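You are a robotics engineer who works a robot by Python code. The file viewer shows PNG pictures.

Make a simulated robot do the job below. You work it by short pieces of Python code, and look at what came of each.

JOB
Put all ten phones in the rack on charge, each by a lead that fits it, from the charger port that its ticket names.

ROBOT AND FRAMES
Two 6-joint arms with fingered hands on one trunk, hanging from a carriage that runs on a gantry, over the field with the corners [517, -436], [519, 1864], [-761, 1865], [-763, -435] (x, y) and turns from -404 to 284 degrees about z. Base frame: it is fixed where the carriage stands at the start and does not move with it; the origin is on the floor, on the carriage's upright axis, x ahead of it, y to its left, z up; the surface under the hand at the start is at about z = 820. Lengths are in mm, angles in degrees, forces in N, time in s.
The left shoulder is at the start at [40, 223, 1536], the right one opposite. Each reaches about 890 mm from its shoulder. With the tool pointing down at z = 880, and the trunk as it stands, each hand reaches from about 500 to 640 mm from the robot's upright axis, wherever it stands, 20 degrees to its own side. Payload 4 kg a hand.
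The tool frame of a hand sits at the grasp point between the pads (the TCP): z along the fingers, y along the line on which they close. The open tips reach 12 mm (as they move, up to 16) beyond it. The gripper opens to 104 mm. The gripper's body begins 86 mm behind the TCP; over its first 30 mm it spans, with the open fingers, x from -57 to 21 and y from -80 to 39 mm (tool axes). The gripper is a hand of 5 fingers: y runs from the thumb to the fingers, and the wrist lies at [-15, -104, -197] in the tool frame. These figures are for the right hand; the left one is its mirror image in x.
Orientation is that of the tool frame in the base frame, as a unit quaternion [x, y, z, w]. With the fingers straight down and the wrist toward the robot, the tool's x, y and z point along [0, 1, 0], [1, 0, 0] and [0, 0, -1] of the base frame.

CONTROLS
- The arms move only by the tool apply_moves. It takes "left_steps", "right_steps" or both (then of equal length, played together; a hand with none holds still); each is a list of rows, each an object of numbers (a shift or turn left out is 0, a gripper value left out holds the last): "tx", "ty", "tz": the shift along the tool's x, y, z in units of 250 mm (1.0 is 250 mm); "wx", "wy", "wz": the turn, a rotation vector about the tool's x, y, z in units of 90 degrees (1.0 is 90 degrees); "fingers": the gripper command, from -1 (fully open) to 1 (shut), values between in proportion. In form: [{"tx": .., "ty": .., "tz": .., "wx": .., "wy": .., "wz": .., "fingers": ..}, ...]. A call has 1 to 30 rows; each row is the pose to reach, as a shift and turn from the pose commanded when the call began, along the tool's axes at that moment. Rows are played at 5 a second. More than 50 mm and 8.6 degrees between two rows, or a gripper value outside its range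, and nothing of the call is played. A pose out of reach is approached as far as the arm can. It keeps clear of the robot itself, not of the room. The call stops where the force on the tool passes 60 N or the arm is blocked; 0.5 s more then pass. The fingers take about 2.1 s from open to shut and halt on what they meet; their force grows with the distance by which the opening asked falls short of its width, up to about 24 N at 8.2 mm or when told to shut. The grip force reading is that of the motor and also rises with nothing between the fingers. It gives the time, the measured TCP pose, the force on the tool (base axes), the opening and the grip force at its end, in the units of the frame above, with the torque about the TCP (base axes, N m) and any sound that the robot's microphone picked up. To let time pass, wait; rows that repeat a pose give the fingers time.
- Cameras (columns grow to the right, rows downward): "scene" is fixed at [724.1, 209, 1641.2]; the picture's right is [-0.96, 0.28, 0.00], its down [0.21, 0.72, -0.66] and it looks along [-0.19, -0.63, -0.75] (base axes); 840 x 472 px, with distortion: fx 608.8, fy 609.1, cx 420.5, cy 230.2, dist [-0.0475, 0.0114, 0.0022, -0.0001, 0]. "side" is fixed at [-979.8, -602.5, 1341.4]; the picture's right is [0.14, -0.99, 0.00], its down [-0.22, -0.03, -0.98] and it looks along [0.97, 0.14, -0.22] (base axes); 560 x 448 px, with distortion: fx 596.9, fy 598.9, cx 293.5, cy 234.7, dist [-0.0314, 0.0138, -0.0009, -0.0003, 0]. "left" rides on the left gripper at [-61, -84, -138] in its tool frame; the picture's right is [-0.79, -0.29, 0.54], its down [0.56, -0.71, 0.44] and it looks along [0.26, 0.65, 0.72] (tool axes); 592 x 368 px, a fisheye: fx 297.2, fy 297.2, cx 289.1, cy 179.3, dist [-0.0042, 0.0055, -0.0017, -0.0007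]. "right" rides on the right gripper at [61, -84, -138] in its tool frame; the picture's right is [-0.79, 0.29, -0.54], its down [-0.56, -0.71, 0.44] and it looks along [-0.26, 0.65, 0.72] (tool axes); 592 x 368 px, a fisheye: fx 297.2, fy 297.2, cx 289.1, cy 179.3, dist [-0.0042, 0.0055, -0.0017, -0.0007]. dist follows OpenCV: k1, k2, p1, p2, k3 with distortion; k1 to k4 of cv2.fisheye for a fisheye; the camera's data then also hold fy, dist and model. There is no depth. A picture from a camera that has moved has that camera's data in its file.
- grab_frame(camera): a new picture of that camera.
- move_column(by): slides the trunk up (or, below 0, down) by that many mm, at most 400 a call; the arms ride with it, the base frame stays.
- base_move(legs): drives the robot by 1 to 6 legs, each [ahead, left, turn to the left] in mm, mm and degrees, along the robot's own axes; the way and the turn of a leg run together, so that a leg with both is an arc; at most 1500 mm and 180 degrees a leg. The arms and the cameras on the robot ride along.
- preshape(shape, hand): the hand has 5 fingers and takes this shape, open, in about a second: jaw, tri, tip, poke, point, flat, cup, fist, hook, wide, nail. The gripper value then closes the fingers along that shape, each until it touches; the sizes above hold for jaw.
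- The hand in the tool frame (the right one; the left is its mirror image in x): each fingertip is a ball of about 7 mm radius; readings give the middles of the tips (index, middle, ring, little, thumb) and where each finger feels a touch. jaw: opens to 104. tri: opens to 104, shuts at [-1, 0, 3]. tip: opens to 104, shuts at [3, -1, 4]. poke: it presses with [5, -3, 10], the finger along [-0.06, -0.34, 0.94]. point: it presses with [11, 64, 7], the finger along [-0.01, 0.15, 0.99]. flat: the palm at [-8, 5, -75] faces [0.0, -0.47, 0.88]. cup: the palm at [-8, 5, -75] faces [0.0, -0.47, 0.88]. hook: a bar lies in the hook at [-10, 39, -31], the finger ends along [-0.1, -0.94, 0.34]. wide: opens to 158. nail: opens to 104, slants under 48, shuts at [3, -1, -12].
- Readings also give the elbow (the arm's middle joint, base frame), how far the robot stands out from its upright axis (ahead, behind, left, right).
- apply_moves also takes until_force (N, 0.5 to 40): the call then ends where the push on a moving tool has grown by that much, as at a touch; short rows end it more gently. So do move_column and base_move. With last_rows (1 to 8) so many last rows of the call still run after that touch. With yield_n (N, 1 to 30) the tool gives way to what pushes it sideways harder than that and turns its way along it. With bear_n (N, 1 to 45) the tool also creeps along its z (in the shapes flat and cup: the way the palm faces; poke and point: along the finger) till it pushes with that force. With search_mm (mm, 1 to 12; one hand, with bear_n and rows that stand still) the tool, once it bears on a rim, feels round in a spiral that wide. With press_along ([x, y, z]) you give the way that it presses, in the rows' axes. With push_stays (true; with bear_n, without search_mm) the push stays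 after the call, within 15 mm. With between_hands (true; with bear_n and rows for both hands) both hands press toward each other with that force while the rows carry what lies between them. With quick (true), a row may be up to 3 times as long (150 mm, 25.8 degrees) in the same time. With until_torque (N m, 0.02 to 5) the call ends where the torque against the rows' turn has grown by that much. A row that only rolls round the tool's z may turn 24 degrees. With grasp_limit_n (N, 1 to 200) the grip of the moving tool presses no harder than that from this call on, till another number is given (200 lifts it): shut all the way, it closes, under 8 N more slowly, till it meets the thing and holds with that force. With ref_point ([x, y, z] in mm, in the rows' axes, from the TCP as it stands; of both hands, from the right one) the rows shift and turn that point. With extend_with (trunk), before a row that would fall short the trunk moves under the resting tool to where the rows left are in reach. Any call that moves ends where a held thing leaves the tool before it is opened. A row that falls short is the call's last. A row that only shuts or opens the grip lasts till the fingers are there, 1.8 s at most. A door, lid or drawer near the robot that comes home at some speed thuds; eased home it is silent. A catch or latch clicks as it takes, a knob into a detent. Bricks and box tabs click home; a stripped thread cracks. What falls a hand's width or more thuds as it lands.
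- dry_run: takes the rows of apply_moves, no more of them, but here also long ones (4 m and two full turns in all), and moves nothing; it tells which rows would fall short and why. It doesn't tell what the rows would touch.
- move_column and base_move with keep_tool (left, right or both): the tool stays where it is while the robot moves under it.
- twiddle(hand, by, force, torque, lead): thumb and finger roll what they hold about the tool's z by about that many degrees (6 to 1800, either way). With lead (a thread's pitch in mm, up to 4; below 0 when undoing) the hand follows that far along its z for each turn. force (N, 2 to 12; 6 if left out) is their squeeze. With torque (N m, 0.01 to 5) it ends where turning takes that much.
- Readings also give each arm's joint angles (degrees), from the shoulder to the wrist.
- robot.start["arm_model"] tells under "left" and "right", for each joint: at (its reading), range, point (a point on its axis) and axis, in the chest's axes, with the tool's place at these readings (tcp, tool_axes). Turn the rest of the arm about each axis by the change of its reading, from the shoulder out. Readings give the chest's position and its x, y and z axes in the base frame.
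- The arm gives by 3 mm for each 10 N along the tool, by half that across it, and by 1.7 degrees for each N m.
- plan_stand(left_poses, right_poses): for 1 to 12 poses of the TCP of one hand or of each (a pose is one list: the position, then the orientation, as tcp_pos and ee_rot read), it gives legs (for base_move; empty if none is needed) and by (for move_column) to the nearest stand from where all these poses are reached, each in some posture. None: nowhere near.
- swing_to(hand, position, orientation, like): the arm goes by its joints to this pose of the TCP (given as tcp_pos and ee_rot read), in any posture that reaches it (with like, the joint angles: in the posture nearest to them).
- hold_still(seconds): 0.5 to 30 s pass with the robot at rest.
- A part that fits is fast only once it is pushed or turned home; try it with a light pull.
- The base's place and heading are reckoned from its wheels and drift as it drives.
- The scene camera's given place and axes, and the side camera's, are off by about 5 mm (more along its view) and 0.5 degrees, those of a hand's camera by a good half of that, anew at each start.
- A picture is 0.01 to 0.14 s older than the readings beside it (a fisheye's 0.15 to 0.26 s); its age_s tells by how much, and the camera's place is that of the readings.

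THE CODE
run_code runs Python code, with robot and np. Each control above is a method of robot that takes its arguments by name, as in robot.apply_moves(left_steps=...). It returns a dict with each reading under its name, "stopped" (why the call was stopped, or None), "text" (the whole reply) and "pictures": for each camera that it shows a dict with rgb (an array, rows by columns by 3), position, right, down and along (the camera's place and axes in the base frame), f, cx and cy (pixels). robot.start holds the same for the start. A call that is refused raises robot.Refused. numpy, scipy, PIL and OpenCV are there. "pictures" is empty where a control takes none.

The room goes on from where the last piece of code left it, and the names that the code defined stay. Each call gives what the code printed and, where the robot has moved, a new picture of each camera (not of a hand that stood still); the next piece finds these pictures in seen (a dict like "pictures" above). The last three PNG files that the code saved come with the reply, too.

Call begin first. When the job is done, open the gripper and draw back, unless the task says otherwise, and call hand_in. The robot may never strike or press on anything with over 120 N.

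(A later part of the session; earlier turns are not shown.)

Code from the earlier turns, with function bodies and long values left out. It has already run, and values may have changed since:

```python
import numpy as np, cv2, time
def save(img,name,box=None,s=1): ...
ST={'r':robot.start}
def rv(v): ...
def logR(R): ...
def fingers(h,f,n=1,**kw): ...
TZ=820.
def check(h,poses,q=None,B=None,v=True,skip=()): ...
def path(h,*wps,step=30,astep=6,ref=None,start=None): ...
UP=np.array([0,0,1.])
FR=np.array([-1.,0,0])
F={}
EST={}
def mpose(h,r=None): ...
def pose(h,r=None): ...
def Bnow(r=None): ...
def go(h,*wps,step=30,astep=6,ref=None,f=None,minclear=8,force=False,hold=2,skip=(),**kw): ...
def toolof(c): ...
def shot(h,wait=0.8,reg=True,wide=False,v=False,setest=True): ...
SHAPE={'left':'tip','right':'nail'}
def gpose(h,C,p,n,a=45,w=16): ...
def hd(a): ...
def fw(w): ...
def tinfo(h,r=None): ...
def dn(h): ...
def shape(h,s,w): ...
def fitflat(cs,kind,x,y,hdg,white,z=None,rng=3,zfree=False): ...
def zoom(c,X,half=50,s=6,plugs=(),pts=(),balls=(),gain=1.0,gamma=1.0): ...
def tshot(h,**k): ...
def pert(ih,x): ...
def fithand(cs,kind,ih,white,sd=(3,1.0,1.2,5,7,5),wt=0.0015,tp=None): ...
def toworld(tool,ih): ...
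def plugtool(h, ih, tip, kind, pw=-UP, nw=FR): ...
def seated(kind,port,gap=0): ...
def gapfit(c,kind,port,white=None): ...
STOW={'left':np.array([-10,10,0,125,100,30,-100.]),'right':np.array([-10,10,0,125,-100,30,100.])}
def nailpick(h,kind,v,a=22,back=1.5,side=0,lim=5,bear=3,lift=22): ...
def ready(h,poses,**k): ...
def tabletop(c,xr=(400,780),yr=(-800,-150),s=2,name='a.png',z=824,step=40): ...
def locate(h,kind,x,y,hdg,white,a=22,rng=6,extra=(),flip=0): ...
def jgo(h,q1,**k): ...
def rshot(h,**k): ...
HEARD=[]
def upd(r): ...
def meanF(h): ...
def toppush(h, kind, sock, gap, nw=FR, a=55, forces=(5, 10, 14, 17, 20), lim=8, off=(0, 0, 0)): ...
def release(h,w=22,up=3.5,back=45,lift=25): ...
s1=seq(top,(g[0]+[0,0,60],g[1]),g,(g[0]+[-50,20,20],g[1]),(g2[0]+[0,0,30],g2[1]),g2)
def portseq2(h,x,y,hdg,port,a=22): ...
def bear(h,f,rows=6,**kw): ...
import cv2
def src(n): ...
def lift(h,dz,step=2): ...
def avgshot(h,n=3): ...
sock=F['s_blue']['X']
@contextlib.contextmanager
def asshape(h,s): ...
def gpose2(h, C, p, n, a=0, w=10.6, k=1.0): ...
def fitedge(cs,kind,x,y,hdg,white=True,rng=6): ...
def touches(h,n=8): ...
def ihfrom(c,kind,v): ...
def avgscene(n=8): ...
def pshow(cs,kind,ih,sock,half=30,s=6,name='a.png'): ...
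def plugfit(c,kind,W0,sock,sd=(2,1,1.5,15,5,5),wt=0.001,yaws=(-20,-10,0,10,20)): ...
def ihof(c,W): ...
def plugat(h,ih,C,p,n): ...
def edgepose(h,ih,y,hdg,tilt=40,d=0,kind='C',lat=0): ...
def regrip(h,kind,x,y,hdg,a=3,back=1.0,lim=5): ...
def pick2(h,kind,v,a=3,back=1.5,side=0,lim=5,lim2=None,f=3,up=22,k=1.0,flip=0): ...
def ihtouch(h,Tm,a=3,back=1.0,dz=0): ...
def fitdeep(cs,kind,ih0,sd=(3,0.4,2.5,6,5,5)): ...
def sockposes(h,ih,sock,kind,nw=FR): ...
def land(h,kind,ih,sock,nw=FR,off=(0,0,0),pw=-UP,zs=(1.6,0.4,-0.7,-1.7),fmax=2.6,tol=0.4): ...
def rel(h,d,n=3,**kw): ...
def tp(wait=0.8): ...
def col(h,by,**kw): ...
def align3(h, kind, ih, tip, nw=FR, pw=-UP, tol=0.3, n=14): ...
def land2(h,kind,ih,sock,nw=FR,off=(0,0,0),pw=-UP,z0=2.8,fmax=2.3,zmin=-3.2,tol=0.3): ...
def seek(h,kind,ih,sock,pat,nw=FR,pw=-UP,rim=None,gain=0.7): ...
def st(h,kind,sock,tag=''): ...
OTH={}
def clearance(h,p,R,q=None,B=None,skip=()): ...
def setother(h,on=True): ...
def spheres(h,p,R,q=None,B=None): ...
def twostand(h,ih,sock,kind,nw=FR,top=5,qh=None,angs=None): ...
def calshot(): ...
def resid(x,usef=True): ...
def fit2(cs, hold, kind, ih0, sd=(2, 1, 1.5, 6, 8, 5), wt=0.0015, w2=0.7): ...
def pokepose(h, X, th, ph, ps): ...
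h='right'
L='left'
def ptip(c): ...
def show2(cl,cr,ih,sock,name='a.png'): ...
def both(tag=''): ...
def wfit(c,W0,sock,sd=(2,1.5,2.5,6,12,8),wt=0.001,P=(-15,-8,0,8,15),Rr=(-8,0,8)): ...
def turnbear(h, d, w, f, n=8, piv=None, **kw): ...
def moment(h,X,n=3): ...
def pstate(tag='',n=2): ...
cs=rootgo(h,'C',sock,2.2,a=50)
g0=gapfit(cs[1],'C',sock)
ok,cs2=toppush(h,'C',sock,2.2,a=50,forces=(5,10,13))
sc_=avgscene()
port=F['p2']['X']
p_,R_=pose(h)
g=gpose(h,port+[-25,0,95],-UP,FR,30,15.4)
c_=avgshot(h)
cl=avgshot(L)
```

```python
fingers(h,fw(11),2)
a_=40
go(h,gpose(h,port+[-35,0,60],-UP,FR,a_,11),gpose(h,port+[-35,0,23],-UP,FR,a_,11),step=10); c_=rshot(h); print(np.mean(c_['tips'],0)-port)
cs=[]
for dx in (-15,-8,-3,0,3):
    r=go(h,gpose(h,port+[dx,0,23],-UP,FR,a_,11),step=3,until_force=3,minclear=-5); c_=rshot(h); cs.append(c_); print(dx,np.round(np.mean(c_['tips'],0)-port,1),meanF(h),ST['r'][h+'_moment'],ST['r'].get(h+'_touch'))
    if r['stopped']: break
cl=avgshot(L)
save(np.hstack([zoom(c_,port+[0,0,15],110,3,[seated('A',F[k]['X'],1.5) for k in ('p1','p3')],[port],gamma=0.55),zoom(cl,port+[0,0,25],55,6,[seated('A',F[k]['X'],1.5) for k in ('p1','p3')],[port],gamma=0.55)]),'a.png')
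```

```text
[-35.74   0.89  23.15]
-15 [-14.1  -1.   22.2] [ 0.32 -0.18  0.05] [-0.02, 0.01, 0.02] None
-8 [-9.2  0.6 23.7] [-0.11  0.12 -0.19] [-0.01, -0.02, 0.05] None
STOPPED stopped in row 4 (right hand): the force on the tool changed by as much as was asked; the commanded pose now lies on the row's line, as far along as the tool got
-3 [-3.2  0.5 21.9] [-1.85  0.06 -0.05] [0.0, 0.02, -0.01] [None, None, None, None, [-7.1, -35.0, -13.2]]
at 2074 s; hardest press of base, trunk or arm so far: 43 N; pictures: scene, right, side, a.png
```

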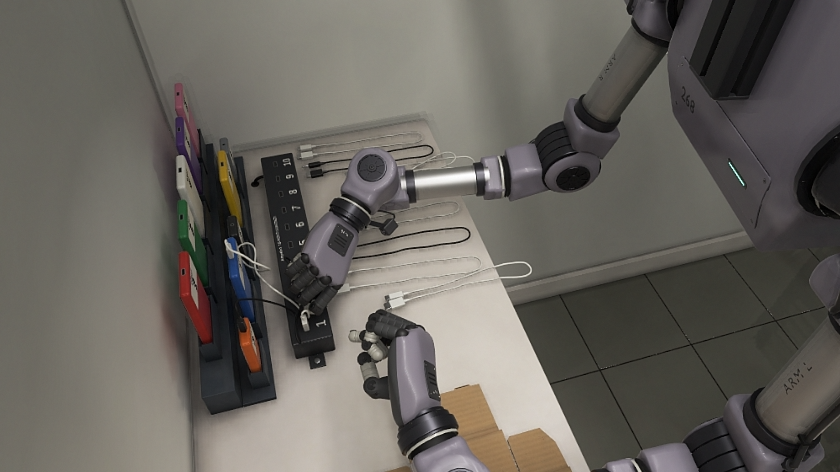

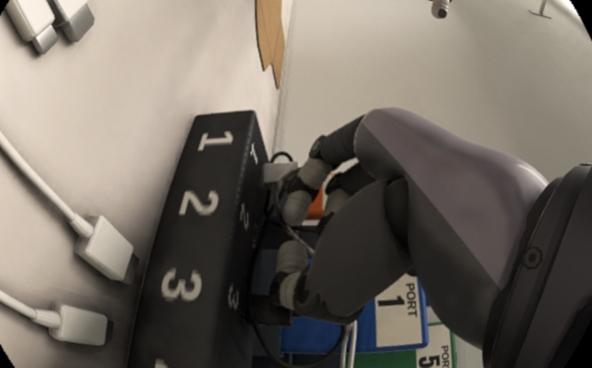

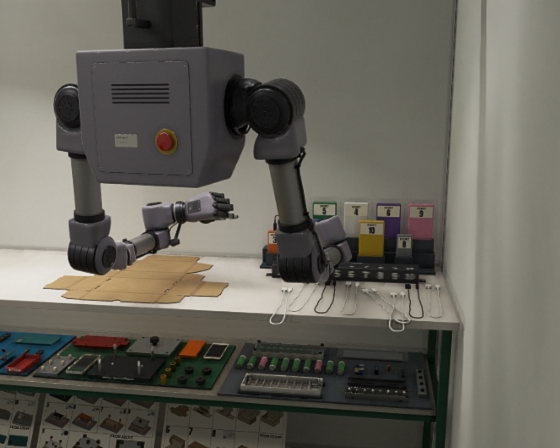

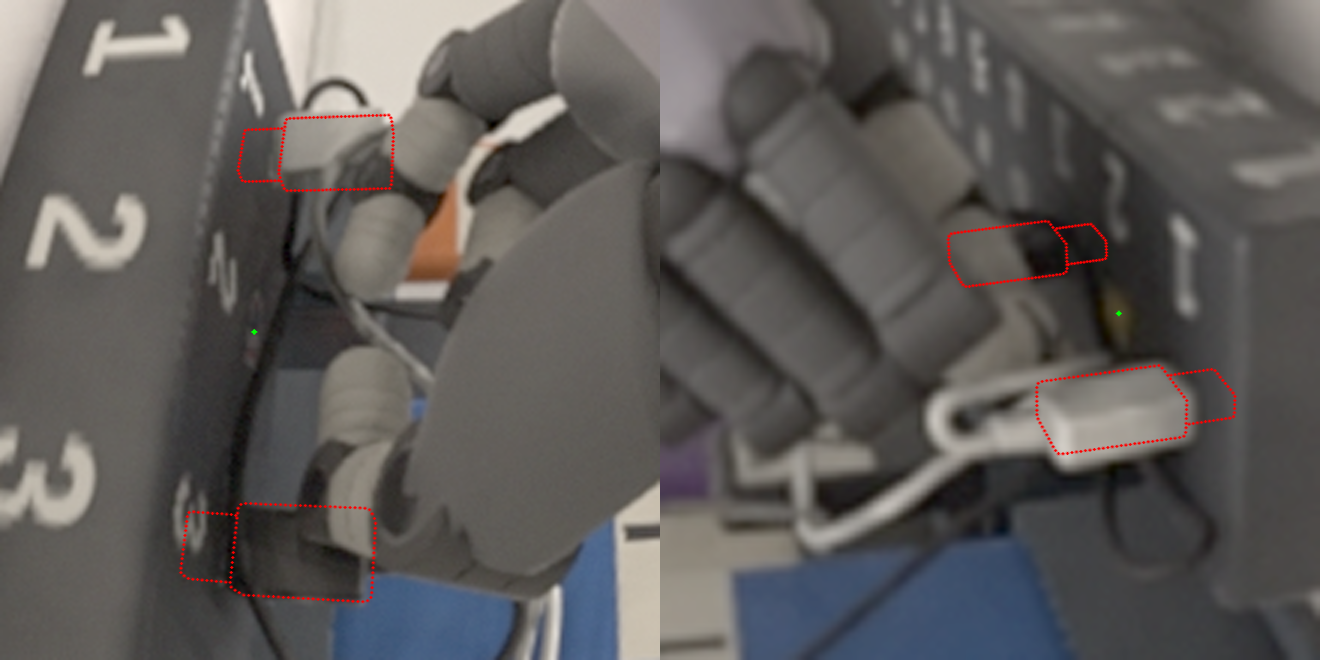

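```python
go(h,gpose(h,port+[-35,0,25],-UP,FR,a_,11),gpose(h,port+[-55,0,90],-UP,FR,a_,11),step=10,minclear=-5)
print(STOW); setother('left',True); jgo(L,STOW[L]); OTH['left']=OTH['right']=None
print(src('inhand0')); print(src('fitflat')); print(src('ihfrom')); print(src('probe'))
ps=portseq2(h,600,-330,5,F['p2']['X'])
c_=ready(h,ps); print(c_['n'],Bnow())
tabletop(c_,xr=(450,720),yr=(-480,-250),s=3)
```

```text
{'left': array([ -10.,   10.,    0.,  125.,  100.,   30., -100.]), 'right': array([ -10.,   10.,    0.,  125., -100.,   30.,  100.])}
#35 def inhand0(h,kind,a,back=2.0,w=None):
    d=PL[kind]; o,G=gframe(h,d['W']); sx=1 if h=='right' else -1
    p=G@np.array([sx*np.cos(np.radians(a)),0,np.sin(np.radians(a))]); n=G@np.array([sx*np.sin(np.radians(a)),0,-np.cos(np.radians(a))])
    return o+back*p-n*(8.0-d['T']/2),p,n

#29 def fitflat(cs,kind,x,y,hdg,white,z=None,rng=3,zfree=False):
    z=TZ+PL[kind]['T']/2 if z is None else z
    def f(v,sig): return -sum(escore(c,kind,(v[0],v[1],z+(v[3] if zfree else 0)),hd(v[2])+(UP*np.tan(np.radians(v[4])) if zfree else 0),UP,sig,white) for c in cs)/len(cs)
    G=[(x+dx,y+dy,hdg+da)+((0,0) if zfree else ()) for dx in np.arange(-rng,rng+.1,1.5) for dy in np.arange(-rng,rng+.1,1.5) for da in (-6,0,6)]
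    v=np.array(min(G,key=lambda v:f(v,1.2)),float); st=np.array([1,1,3,1.5,4])[:len(v)]
    for sig in (1.2,0.6):
        s=minimize(f,v,args=(sig,),method='Nelder-Mead',options=dict(initial_simplex=np.vstack([v,v+np.diag(st)]),xatol=0.05,fatol=1e-4)); v=s.x; st=st/2
    return v,-s.fun

#171 def ihfrom(c,kind,v):
    p,R=toolof(c); return R.T@(np.array([v[0],v[1],TZ+PL[kind]['T']/2])-p),R.T@hd(v[2]),R.T@UP

#63 def probe(h,kind,ih,sock,nw=FR,off=(0,0,0),bear=2.5,maxd=12,pw=-UP):
    c=align(h,kind,ih,sock+np.array(off)+[0,0,3],nw,pw); p,R=pose(h)
    r=quiet(go,h,(p+[0,0,-3-maxd],R),step=1,until_force=1.5,minclear=-12); EST[h]=None; s1=rest(r)
    r=upd(robot.apply_moves(**{h+'_steps':[{}]*6},bear_n=bear,press_along=dn(h))); c2=rshot(h); e=tipof(toolof(c2),ih,kind)-sock
    print(' probe',np.array(off),'->',e,'n',c2['n'],[s for s in s1+rest(r) if 'heard' in s]); tinfo(h); return c,c2,e

stand 17 [ 200. -120. 1490.   20.] margin 17 clear 129 q5 27 [-22   7 115 147  94 -54] [ -8  29  58 -66  38  33]
transit via 0 clear [111.  58.] cap [80. 58.]
reg n 17 rms 0.25 shift [ 0.45 -0.84  0.25] [-0.19  0.11 -0.1 ]
drift yaw -0.19 at work [-0.57 -1.12  0.  ]
17 [ 200.9  -121.2  1487.7    20.46]
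at 2098 s; hardest press of base, trunk or arm so far: 43 N; pictures: scene, right, left, side, a.png
```

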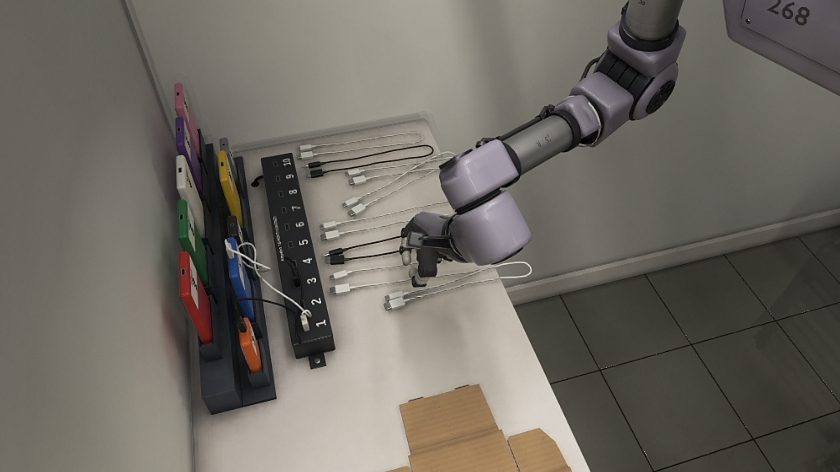

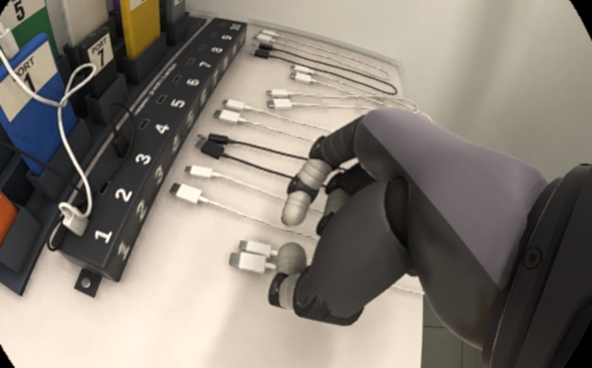

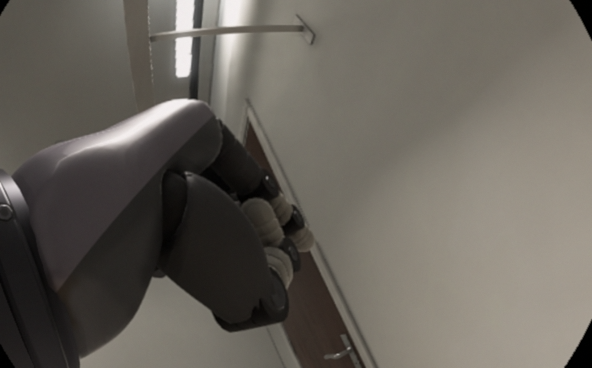

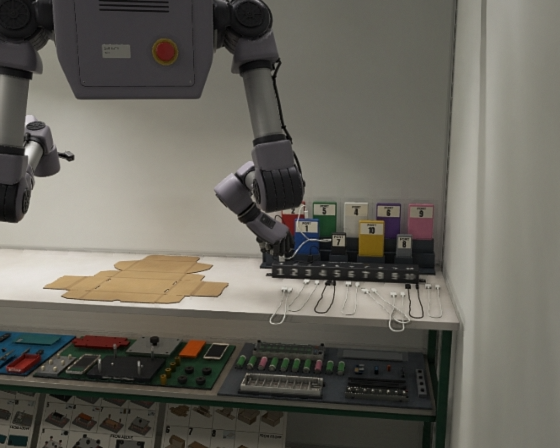

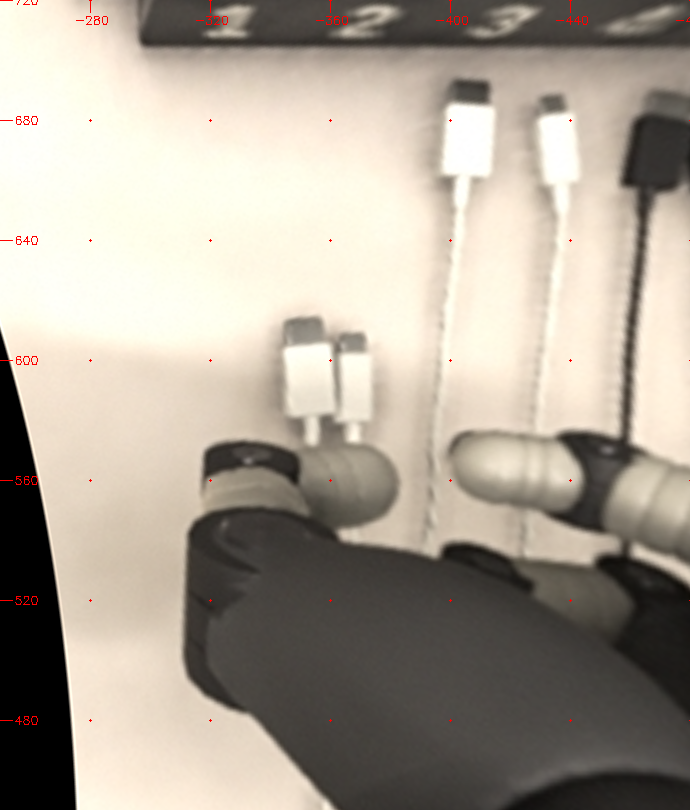

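```python
vA,s_=fitflat([c_],'A',594,-352,5,True); vC,s2=fitflat([c_],'C',592,-368,0,True); print(vA,s_,vC,s2)
def drag(h,X,d,T=7.2,hdg=0,a=15,f=1.5,dh=0):
    # closed fingertips on top of a plug, slide it by d
    fingers(h,fw(0),2); X=np.array([X[0],X[1],TZ+T+6.0]); g=gpose2(h,X,hd(hdg),UP,a,0)
    go(h,(g[0]+[0,0,30],g[1]),minclear=-2); c=rshot(h); go(h,(g[0]+[0,0,7],g[1]),minclear=-2); c=rshot(h); go(h,(g[0]+[0,0,5],g[1]),minclear=-2)
    bear(h,f,10); c1=rshot(h); print(' on',np.round(np.mean(c1['tips'],0),1),meanF(h),ST['r'].get(h+'_touch'))
    R=pose(h)[1]; n=max(4,int(np.linalg.norm(d)/4)); rows=[]
    for k in list(range(1,n+1))+[n,n]:
        t=R.T@np.array([d[0],d[1],0.])*k/n/250; w=R.T@np.array([0,0,dh*k/n/90.]); rows.append(dict(tx=float(t[0]),ty=float(t[1]),tz=float(t[2]),wx=float(w[0]),wy=float(w[1]),wz=float(w[2])))
    for i in range(0,1): upd(robot.apply_moves(**{h+'_steps':rows[:30]},bear_n=f,press_along=dn(h))); EST[h]=None
    lift(h,28,7); return c1
c1=drag(h,vA[:2]+[-2,1],(0,45),hdg=5)
fingers(h,fw(24),2)
v,c_=locate(h,'A',vA[0]-4,vA[1]+45,vA[2]+10,True,rng=9)
save(zoom(c_,c_['W'][1],70,5,[c_['W']]),'a.png')
```

```text
[ 593.66 -352.68    7.02] 0.4418527091720777 [ 591.16 -369.35    3.22] 0.3296983629852474
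 on [ 591.8 -349.9  836. ] [0.02 0.31 1.82] None
flat [ 579.19 -316.63   -4.  ] 0.067 n 8
at 2114 s; hardest press of base, trunk or arm so far: 43 N; pictures: scene, right, side, a.png
```

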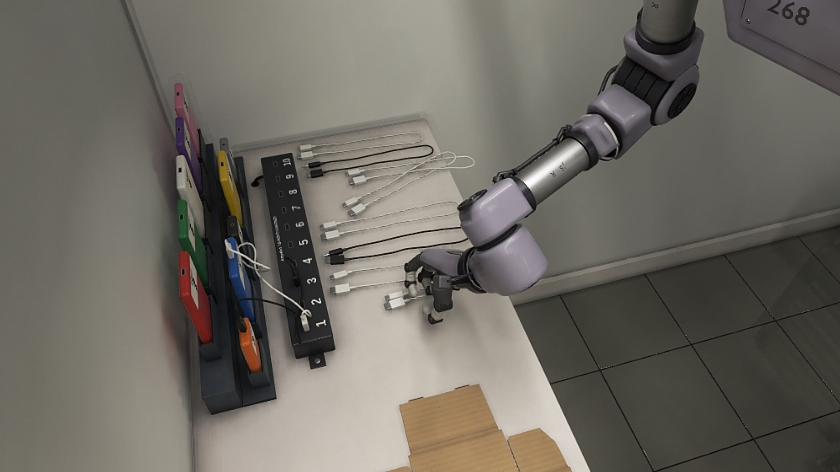

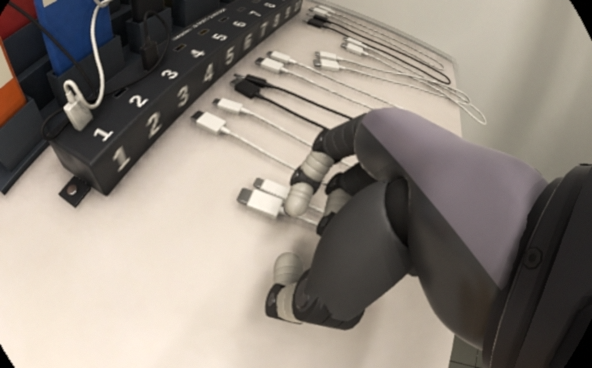

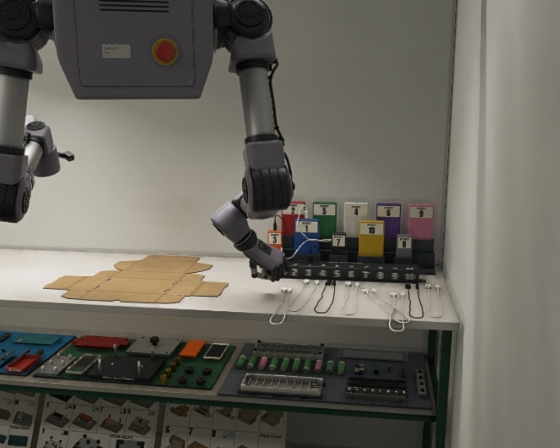

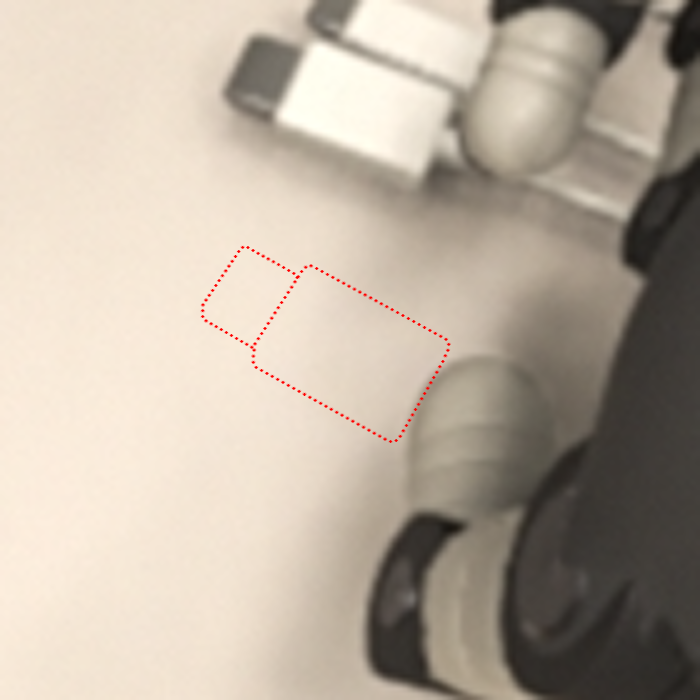

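```python
vA,s_=fitflat([c_],'A',*vA,True); print(vA,s_)
lift(h,20,10); shape(h,'tip',0)
c1=drag(h,vA[:2]+[-2,1],(0,45),hdg=5)
lift(h,10,10); shape(h,'nail',24)
v,c_=locate(h,'A',vA[0]-4,vA[1]+45,vA[2]+10,True,rng=9)
save(zoom(c_,c_['W'][1],70,5,[c_['W']]),'a.png')
```

```text
[ 593.66 -352.57    5.21] 0.36646965503216133
 on [ 590.3 -351.   836.3] [ 0.04 -0.29  0.59] None
flat [ 578.51 -298.     21.45] 0.069 n 7
at 2139 s; hardest press of base, trunk or arm so far: 43 N; pictures: scene, side, a.png
```

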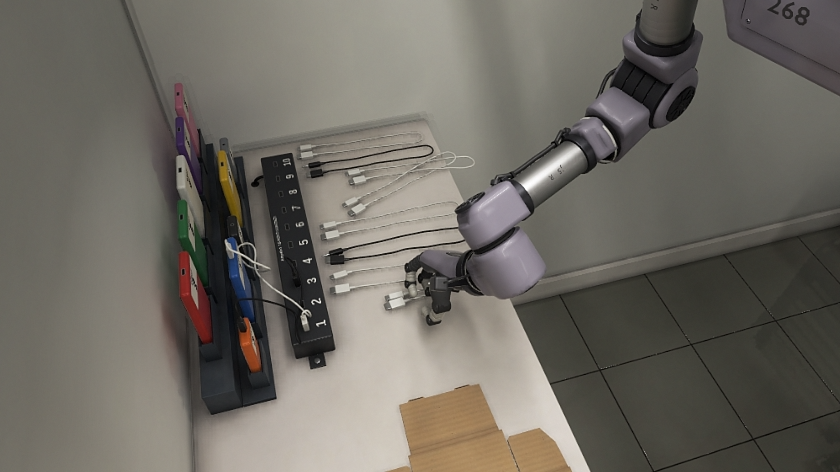

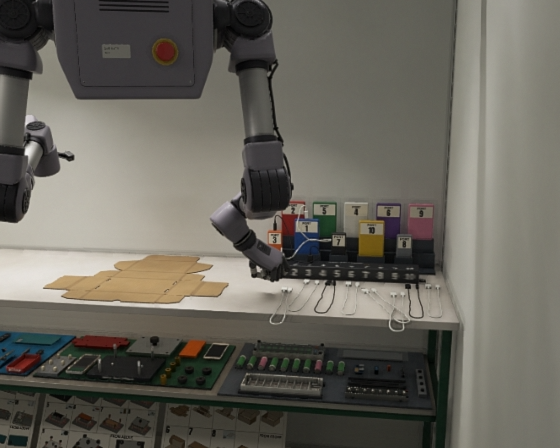

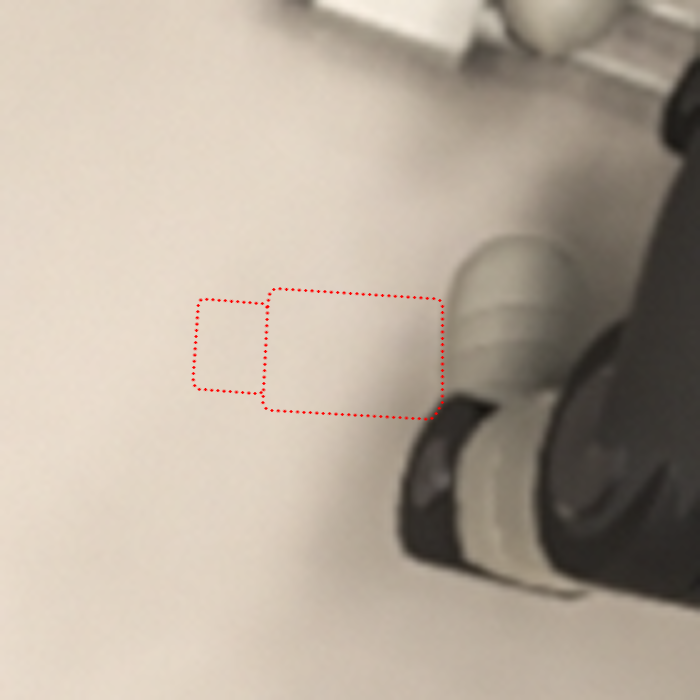

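```python
def pokeat(h,X,hdg=0,a=15):
    with asshape(h,'tip'): R=gpose2(h,X,hd(hdg),UP,a,0)[1]
    return np.array(X,float)-R@np.array([5.3*(1 if h=='right' else -1),-2.4,2.5]),R
def shove(h,X,ds,hdg=0,a=15,f=1.5,end='nail',w=24):
    # one fingertip down on the table at X, then along the shifts ds
    if SHAPE[h]!='poke': upd(robot.preshape(shape='poke',hand=h)); SHAPE[h]='poke'; fingers(h,1.0,2)
    g=pokeat(h,[X[0],X[1],TZ+8.0],hdg,a)
    go(h,(g[0]+[0,0,35],g[1]),minclear=-2); c=rshot(h); go(h,(g[0]+[0,0,11],g[1]),minclear=-2); c=rshot(h); go(h,(g[0]+[0,0,3],g[1]),step=3,minclear=-6)
    bear(h,f,10); c1=rshot(h); print(' on',np.round(ptip(c1),1),meanF(h),c1['n'])
    for d in ds:
        R=pose(h)[1]; n=min(28,max(3,int(np.linalg.norm(d)/4))); rows=[]
        for k in list(range(1,n+1))+[n,n]:
            t=R.T@np.array([d[0],d[1],0.])*k/n/250; rows.append(dict(tx=float(t[0]),ty=float(t[1]),tz=float(t[2])))
        upd(robot.apply_moves(**{h+'_steps':rows},bear_n=f,press_along=dn(h))); EST[h]=None
    c2=rshot(h); print(' at',np.round(ptip(c2),1),meanF(h)); lift(h,12,4); lift(h,33,11)
    if end: shape(h,end,w)
    return [c1,c2]
cs=shove(h,(572,-362),[(0,48)],hdg=5)
v,c_=locate(h,'A',vA[0]-4,vA[1]+48,vA[2]+10,True,rng=9)
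save(np.hstack([zoom(c_,c_['W'][1],70,4,[c_['W']])]+[zoom(k,ptip(k),70,4) for k in cs]),'a.png')
```

```text
on [ 572.1 -365.5  828. ] [ 0.13 -0.02  0.91] 10
 at [ 572.7 -316.9  828.2] [ 0.26 -0.8   2.92]
flat [ 594.49 -310.38    4.14] 0.37 n 7
at 2160 s; hardest press of base, trunk or arm so far: 43 N; pictures: scene, right, side, a.png
```

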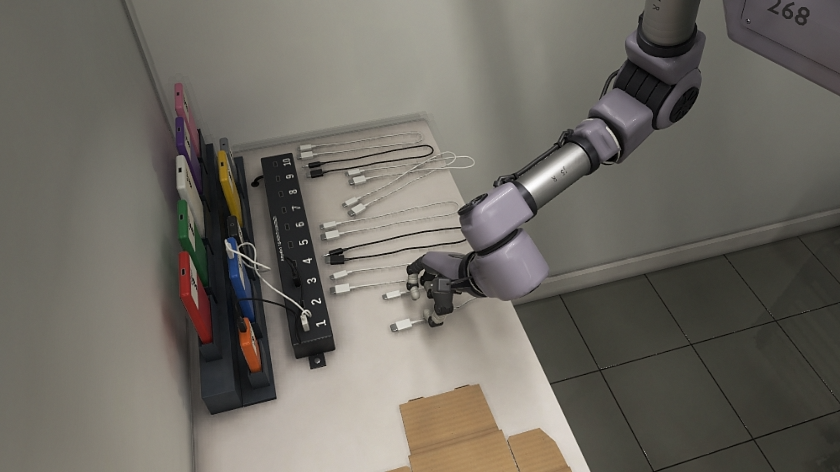

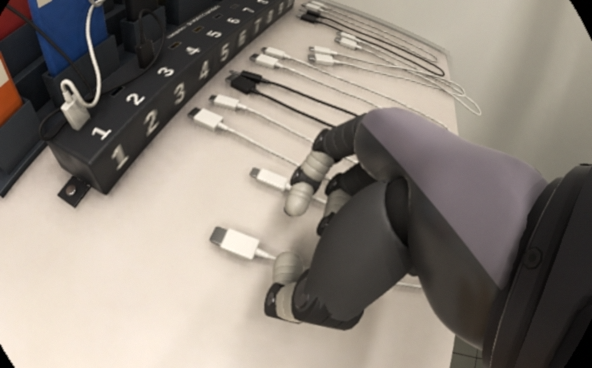

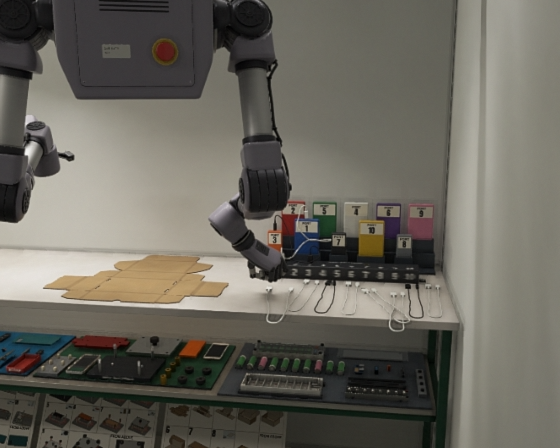

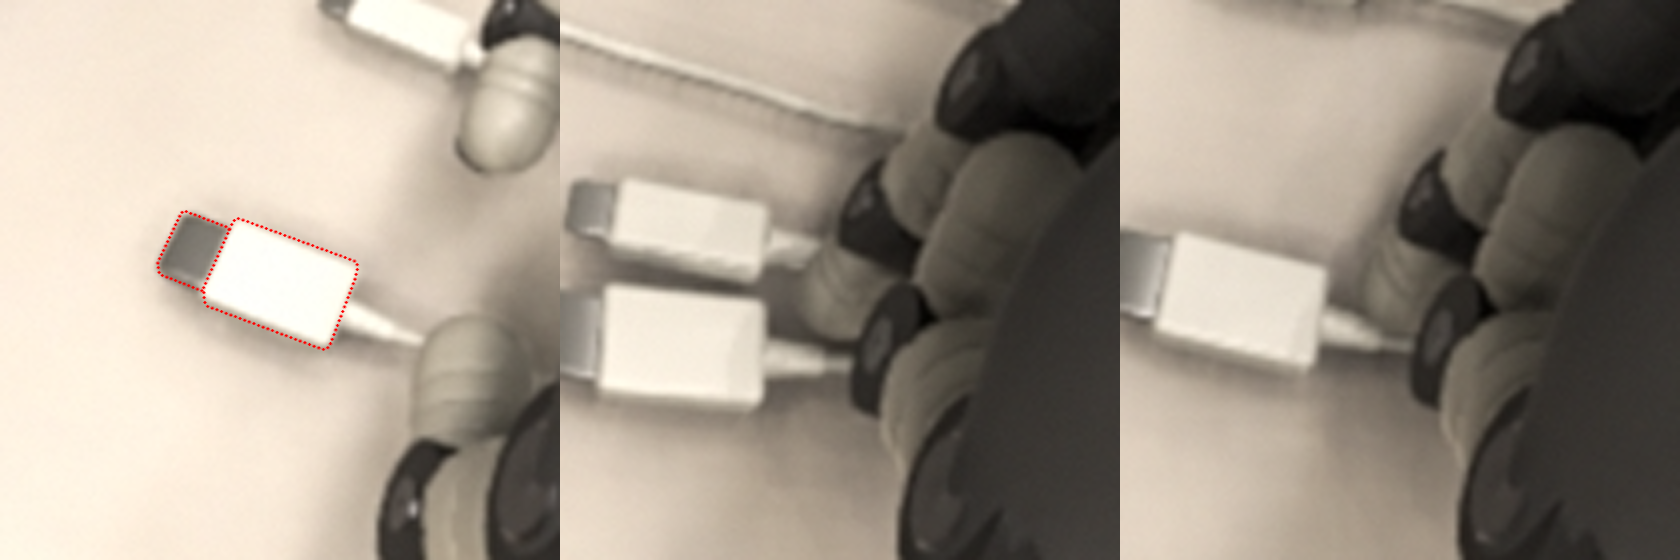

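```python
print(src('seq')); print(src('plan')); print(src('run')); print(src('travel'))
cs=nailpick(h,'A',v,a=22,back=6.0)
vv,s_=fitflat([cs[1]],'A',*v,None,rng=3); ih0=ihfrom(cs[1],'A',vv); x_,s_=fithand([cs[2]],'A',ih0,True,sd=(2,1.5,1.5,5,6,5)); ih=pert(ih0,x_); print(vv,ih0,x_,s_,ih)
save(np.hstack([zoom(cs[1],toworld(toolof(cs[1]),ih0)[0],45,6,[('A',*toworld(toolof(cs[1]),ih0))]),zoom(cs[2],toworld(toolof(cs[2]),ih)[0],45,6,[('A',*toworld(toolof(cs[2]),ih))])]),'a.png')
p_,R_=pose(h); check(h,path(h,(p_+[0,0,50],R_),plugtool(h,ih,port+[-55,0,55],'A'),plugtool(h,ih,port+[0,0,0],'A'),astep=5,step=20))
```

```text
#19 def seq(*wps,step=80,astep=20):
    out=[wps[0]]
    for a_,b_ in zip(wps[:-1],wps[1:]): out+=interp(a_[0],a_[1],b_[0],b_[1],step,astep)
    return out

#157 def plan(h,ps,q,B,need=10,keep=12,v=True):
    # ps[0] is where the tool is; gives [(stand or None, turn first, poses)], the last posture and stand
    steps=[]; cur=ps[0]; ps=list(ps[1:])
    while ps:
        n=len(ps); hit=None
        for m in sorted({n,max(1,3*n//4),max(1,n//2),max(1,n//4),1},reverse=True):
            o=stands(h,ps[:m],B[None],[q],v=False)
            if o and o[0][0]>=keep and np.abs(o[0][5]-q).max()<45: hit=(None,None,o[0]); break
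            out=[o for o in stands(h,[cur]+ps[:m],GRID[h],[q],v=False) if o[0]>=need]
            out.sort(key=lambda o:-(min(o[0],28)-np.linalg.norm(o[1][:3]-B[:3])/80-abs(o[1][3]-B[3])/10))
            for o in out[:25]:
                (mm,q_),tf=max([(trackq(h,*cur,q,B,o[1],tf),tf) for tf in (True,False)],key=lambda r:r[0][0])
                if mm>=min(8,marginb(h,q[None])[0]-1) and np.abs(q_-o[5]).max()<5: hit=(o[1],tf,o); break
            if hit: break
        if not hit: raise RuntimeError('plan stuck, %d left, q %s'%(n,np.round(q)))
        steps.append((hit[0],hit[1],ps[:m])); cur=ps[m-1]; ps=ps[m:]; q=hit[2][6]; B=hit[2][1]
        if v: print('  stand',None if hit[0] is None else hit[0],'poses',m,'score',round(hit[2][0]),np.round(q[JI]).astype(int))
    return steps,q,B

#157 def run(h,steps,step=20,astep=5,minclear=0,**kw):
    for B,tf,ps in steps:
        if B is not None: goto_base(B[0],B[1],B[3],B[2],tf,keep_tool=h)
        r=go(h,*ps,step=step,astep=astep,minclear=minclear,**kw)
        if r['stopped']: raise RuntimeError('stopped '+str(r['stopped']))

#157 def travel(h,*wps,dry=False,**kw):
    steps,q,B=plan(h,seq(pose(h),*wps,step=60,astep=15),qnow(h),Bnow())
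    if not dry: run(h,steps,**kw)
    return steps

r w 24.2 g 0.2 F [-0.31, -0.37, 3.14] I [8.1, 18.0, -11.9] T [1.5, -20.0, -13.7] touch [None, None, None, None, [-4.1, -13.8, -6.0]] [] 
 tips [array([ 589.43, -330.09,  828.5 ]), array([ 588.07, -291.53,  829.82])] 7
r w 12.1 g 4.9 F [-0.48, 0.05, 3.22] I [7.3, 11.0, -11.7] T [0.5, -15.2, -13.9] touch [[5.2, 6.7, -10.0], None, None, None, [0.3, -9.8, -10.7]] [] 
r w 11.1 g 3.3 F [-0.2, -0.08, -0.08] I [7.3, 11.0, -11.7] T [-0.1, -15.8, -13.6] touch [[5.1, 6.0, -10.9], None, None, None, [1.0, -9.5, -12.8]] [] 
[ 594.02 -308.      2.8 ] (array([ 7.11, -4.  , -6.67]), array([ 0.91, -0.19,  0.37]), array([ 0.37, -0.05, -0.93])) [ 0.33  1.14 -0.03  1.55  0.89 -1.79] 0.3277838717562636 (array([ 7.17, -5.18, -6.55]), array([ 0.91, -0.16,  0.39]), array([ 0.39, -0.03, -0.92]))
{'n': 43, 'bad': (6, 24), 'margin': 0, 'jump': 112, 'clear': (19.8, 'charger', 10, 42), 'q': array([ -12.,   32.,    0.,   65.,  152.,  -37., -172.])}
at 2173 s; hardest press of base, trunk or arm so far: 43 N; pictures: scene, right, side, a.png
```

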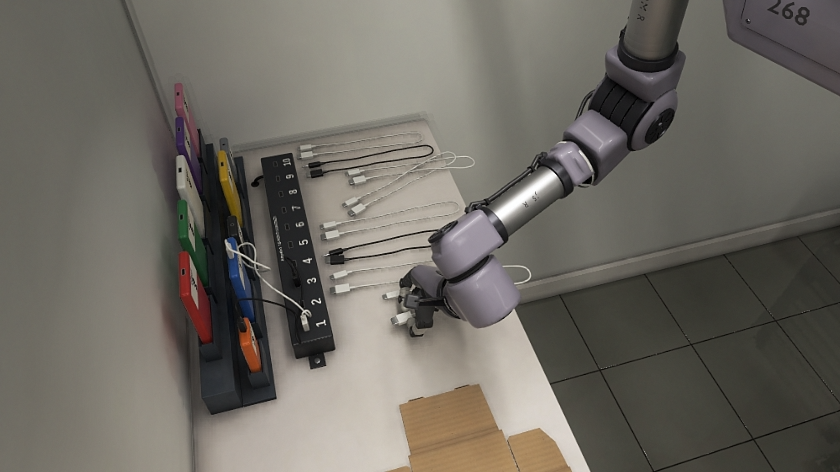

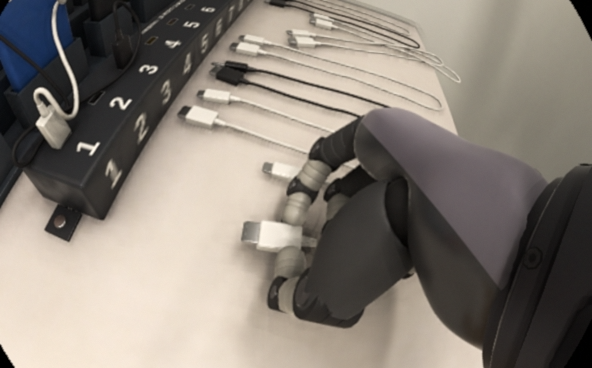

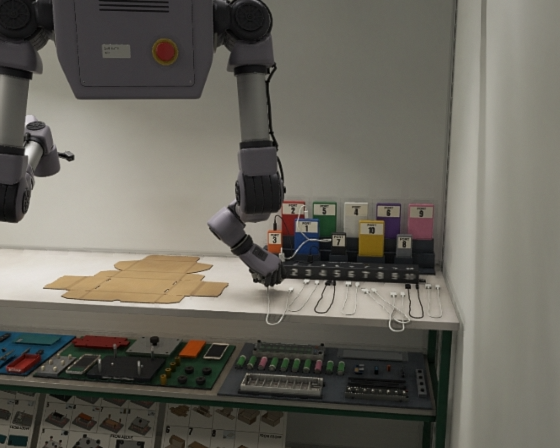

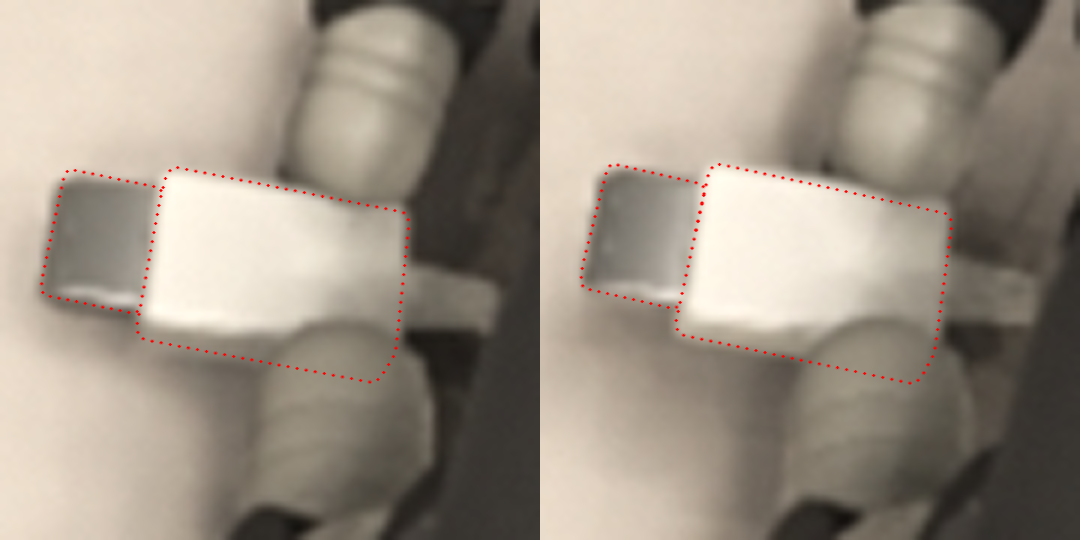

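```python
def turnway(h,A,B,rise=25,o=np.array([3,0,-12.])):
    # way from pose A to pose B, turning in whichever sense the arm can follow
    w=logR(B[1]@A[1].T); th=np.linalg.norm(w); best=None
    for w_ in (w,-w/th*(360-th)):
        if np.linalg.norm(w_)>260: continue
        a,b=A[0]+A[1]@o,B[0]+B[1]@o; mids=[]
        for s_ in (0.25,0.5,0.75):
            R=rv(w_*s_)@A[1]; mids.append((a+(b-a)*s_+[0,0,rise*np.sin(np.pi*s_)]-R@o,R))
        k=check(h,path(h,A,*mids,B,astep=5,step=20),v=False); sc=(k['bad'] is None and k['jump']<40)*100+k['margin']
        print('  turn',round(np.linalg.norm(w_)),k)
        if best is None or sc>best[0]: best=(sc,mids,k)
    return best[1]
fingers(h,1.0,4,grasp_limit_n=11); tinfo(h)
p_,R_=pose(h); A_=(p_+[0,0,50],R_); B_=plugtool(h,ih,port+[-75,10,50],'A')
mids=turnway(h,A_,B_)
```

```text
r w 11.2 g 5.2 F [0.38, -0.09, 0.18] I [7.3, 11.0, -11.7] T [0.7, -15.4, -13.2] touch [[5.3, 5.8, -10.4], None, None, None, [2.3, -9.6, -13.3]] [] 
  turn 180 {'n': 39, 'bad': (6, 22), 'margin': 0, 'jump': 200, 'clear': (45.3, 'table', 10, 0), 'q': array([ -30.,   38.,    0.,   88.,  164.,  -26., -172.])}
  turn 180 {'n': 43, 'bad': None, 'margin': 16, 'jump': 5, 'clear': (45.3, 'table', 10, 0), 'q': array([-29.,  21.,   0.,  79., -22.,  34., -34.])}
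at 2174 s; hardest press of base, trunk or arm so far: 43 N; pictures: scene, side
```

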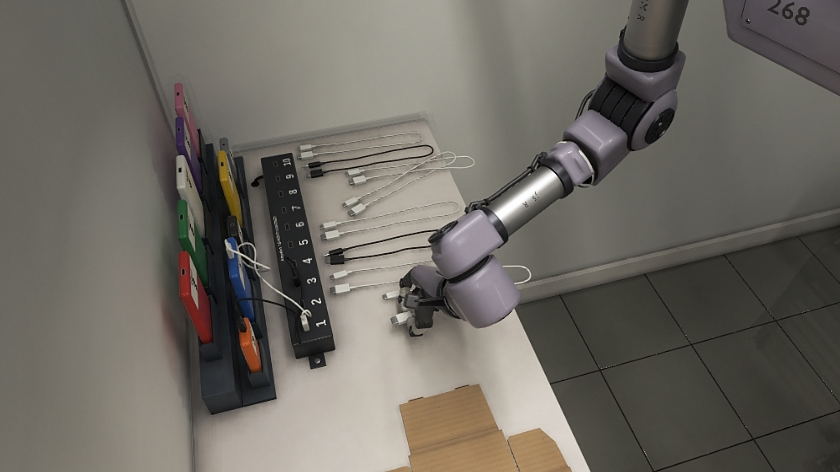

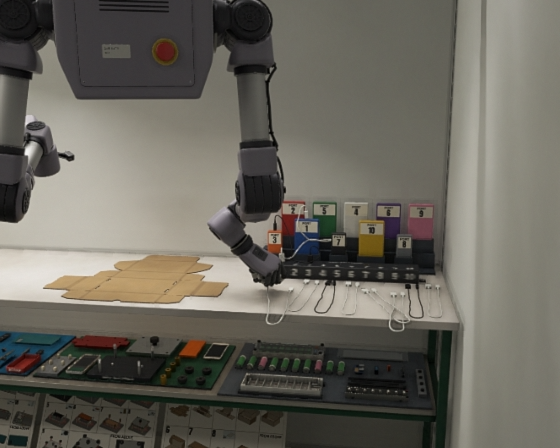

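```python
go(h,A_,mids[0],mids[1],astep=5,step=20); tinfo(h); s1=shot('scene',wait=0.3)
go(h,mids[2],B_,astep=5,step=20); fingers(h,1.0,4,grasp_limit_n=11); c_=avgshot(h); tinfo(h); print(c_['n'])
x_,s_=fithand([c_],'A',ih,True,sd=(2,1,1.5,5,6,5)); print(x_,s_); ih=pert(ih,x_); print(ih)
save(np.hstack([zoom(c_,toworld(toolof(c_),ih)[0],45,6,[('A',*toworld(toolof(c_),ih))]),cv2.resize(s1['rgb'][180:450,250:580],None,fx=2,fy=2)]),'a.png')
```

```text
r w 10.8 g 5.5 F [0.45, -0.11, -0.52] I [7.0, 10.2, -12.1] T [1.4, -16.5, -12.9] touch [[5.1, 5.9, -11.7], None, None, None, [2.6, -9.4, -11.7]] [] 
Traceback (most recent call last):
  File "code262", line 1, in <module>
    go(h,A_,mids[0],mids[1],astep=5,step=20); tinfo(h); s1=shot('scene',wait=0.3)
                                                           ~~~~^^^^^^^^^^^^^^^^^^
Refused: 0.3 is not a number from 0.5 to 30
at 2179 s; hardest press of base, trunk or arm so far: 43 N; pictures: scene, right, side
```

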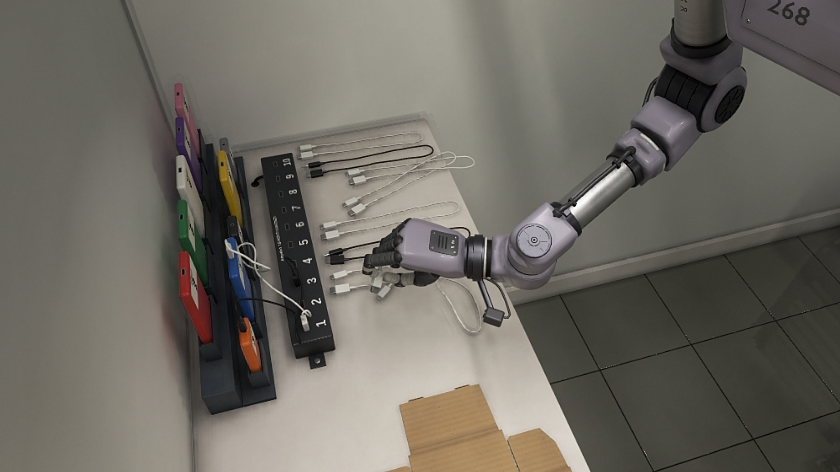

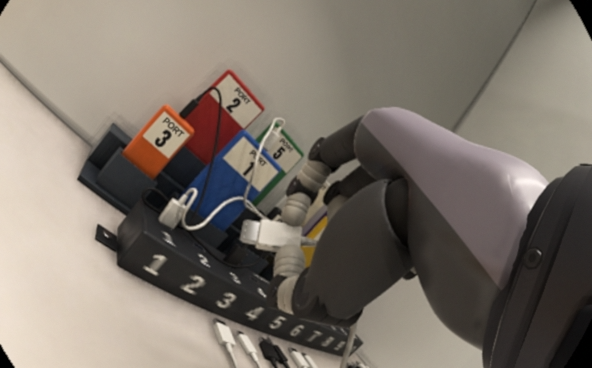

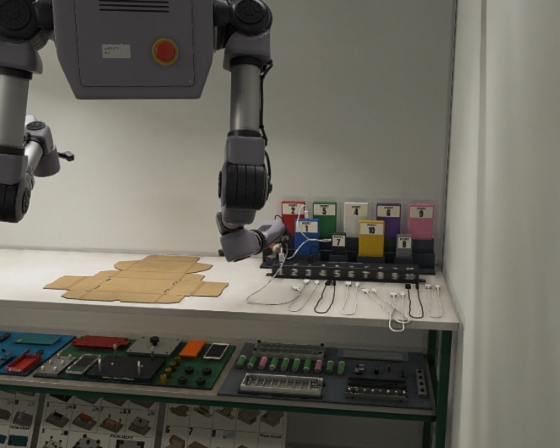

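```python
go(h,mids[2],B_,astep=5,step=20); fingers(h,1.0,4,grasp_limit_n=11); c_=avgshot(h); tinfo(h); print(c_['n'])
x_,s_=fithand([c_],'A',ih,True,sd=(2,1,1.5,5,6,5)); print(x_,s_); ih=pert(ih,x_); print(ih)
save(zoom(c_,toworld(toolof(c_),ih)[0],45,6,[('A',*toworld(toolof(c_),ih))]),'a.png')
```

```text
r w 10.1 g 4.6 F [0.02, 0.12, -0.22] I [7.7, 11.1, -10.9] T [-0.5, -14.9, -13.2] touch [[5.7, 6.1, -10.0], None, None, None, [0.9, -10.0, -10.7]] [] 
5
[ 1.22  0.1  -0.17  3.39 -1.18 -1.26] 0.21088440326769145
(array([ 8.2 , -5.46, -5.92]), array([ 0.92, -0.14,  0.37]), array([ 0.38,  0.03, -0.93]))
at 2185 s; hardest press of base, trunk or arm so far: 43 N; pictures: scene, right, side, a.png
```

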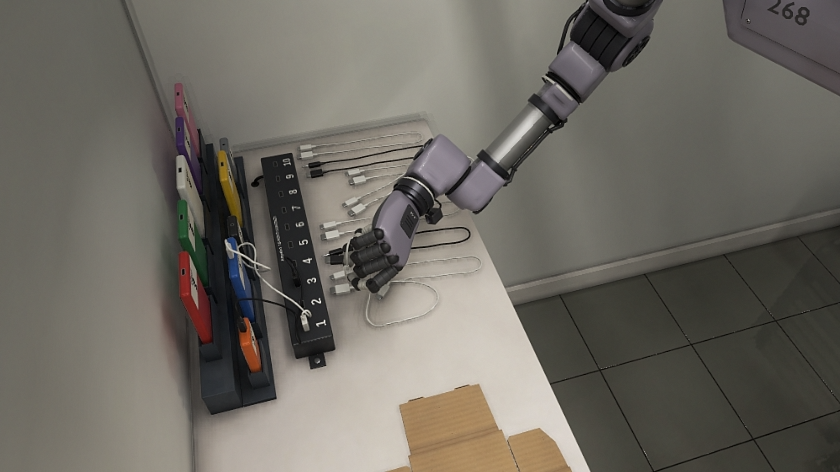

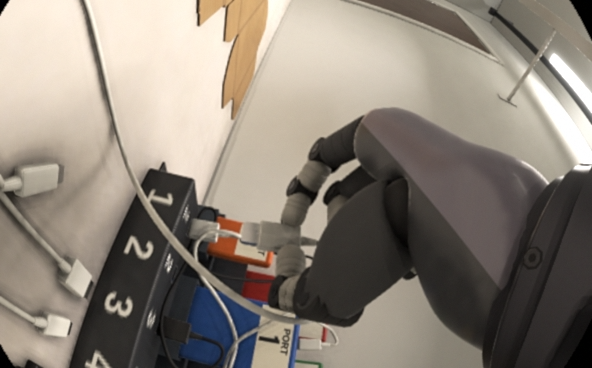

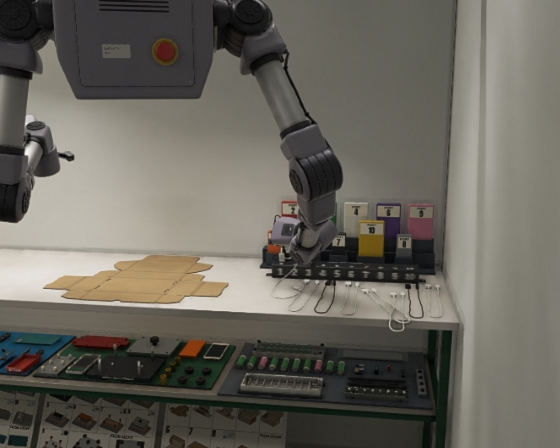

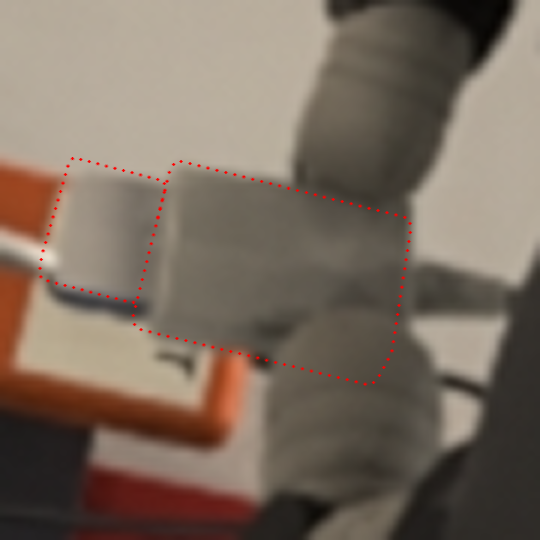

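```python
go(h,mids[2],mids[1],mids[0],A_,astep=5,step=20); c_=shot(h); tinfo(h)
p_,R_=pose(h); go(h,(p_+[0,15,-55],R_),step=12,minclear=-5); c_=tshot(h); print(c_['tips'])
p_,R_=pose(h); go(h,(p_+[0,0,-(np.mean(c_['tips'],0)[2]-832)],R_),step=4,minclear=-9); bear(h,3,8); c_=tshot(h); print(c_['tips'])
W=toworld(toolof(c_),ih); print(W)
save(zoom(c_,W[0],45,6,[('A',*W)]),'a.png')
```

```text
r w 10.4 g 6.0 F [-0.27, 0.02, -0.19] I [5.9, 9.6, -12.5] T [-0.5, -14.9, -13.2] touch [[4.8, 6.0, -8.6], None, None, None, [0.5, -11.0, -10.9]] [] 
r w 10.4 g 4.3 F [0.15, -0.05, 0.13] I [5.9, 9.6, -12.5] T [-0.5, -14.9, -13.2] touch [[3.9, 5.9, -9.5], None, None, None, [1.3, -10.9, -11.0]] [] 
[array([ 589.93, -309.1 ,  845.88]), array([ 587.18, -283.92,  845.54])]
r w 9.7 g 10.9 F [0.17, -0.09, 2.42] I [7.2, 10.0, -11.0] T [-0.5, -14.9, -13.2] touch [[4.4, 5.7, -8.0], None, None, None, [3.2, -10.6, -9.8]] [] 
[array([ 592.78, -309.53,  828.52]), array([ 588.32, -283.77,  829.14])]
(array([ 597.71, -294.38,  825.04]), array([ 1., -0.,  0.]), array([-0.  , -0.09,  1.  ]))
at 2201 s; hardest press of base, trunk or arm so far: 43 N; pictures: scene, right, side, a.png
```

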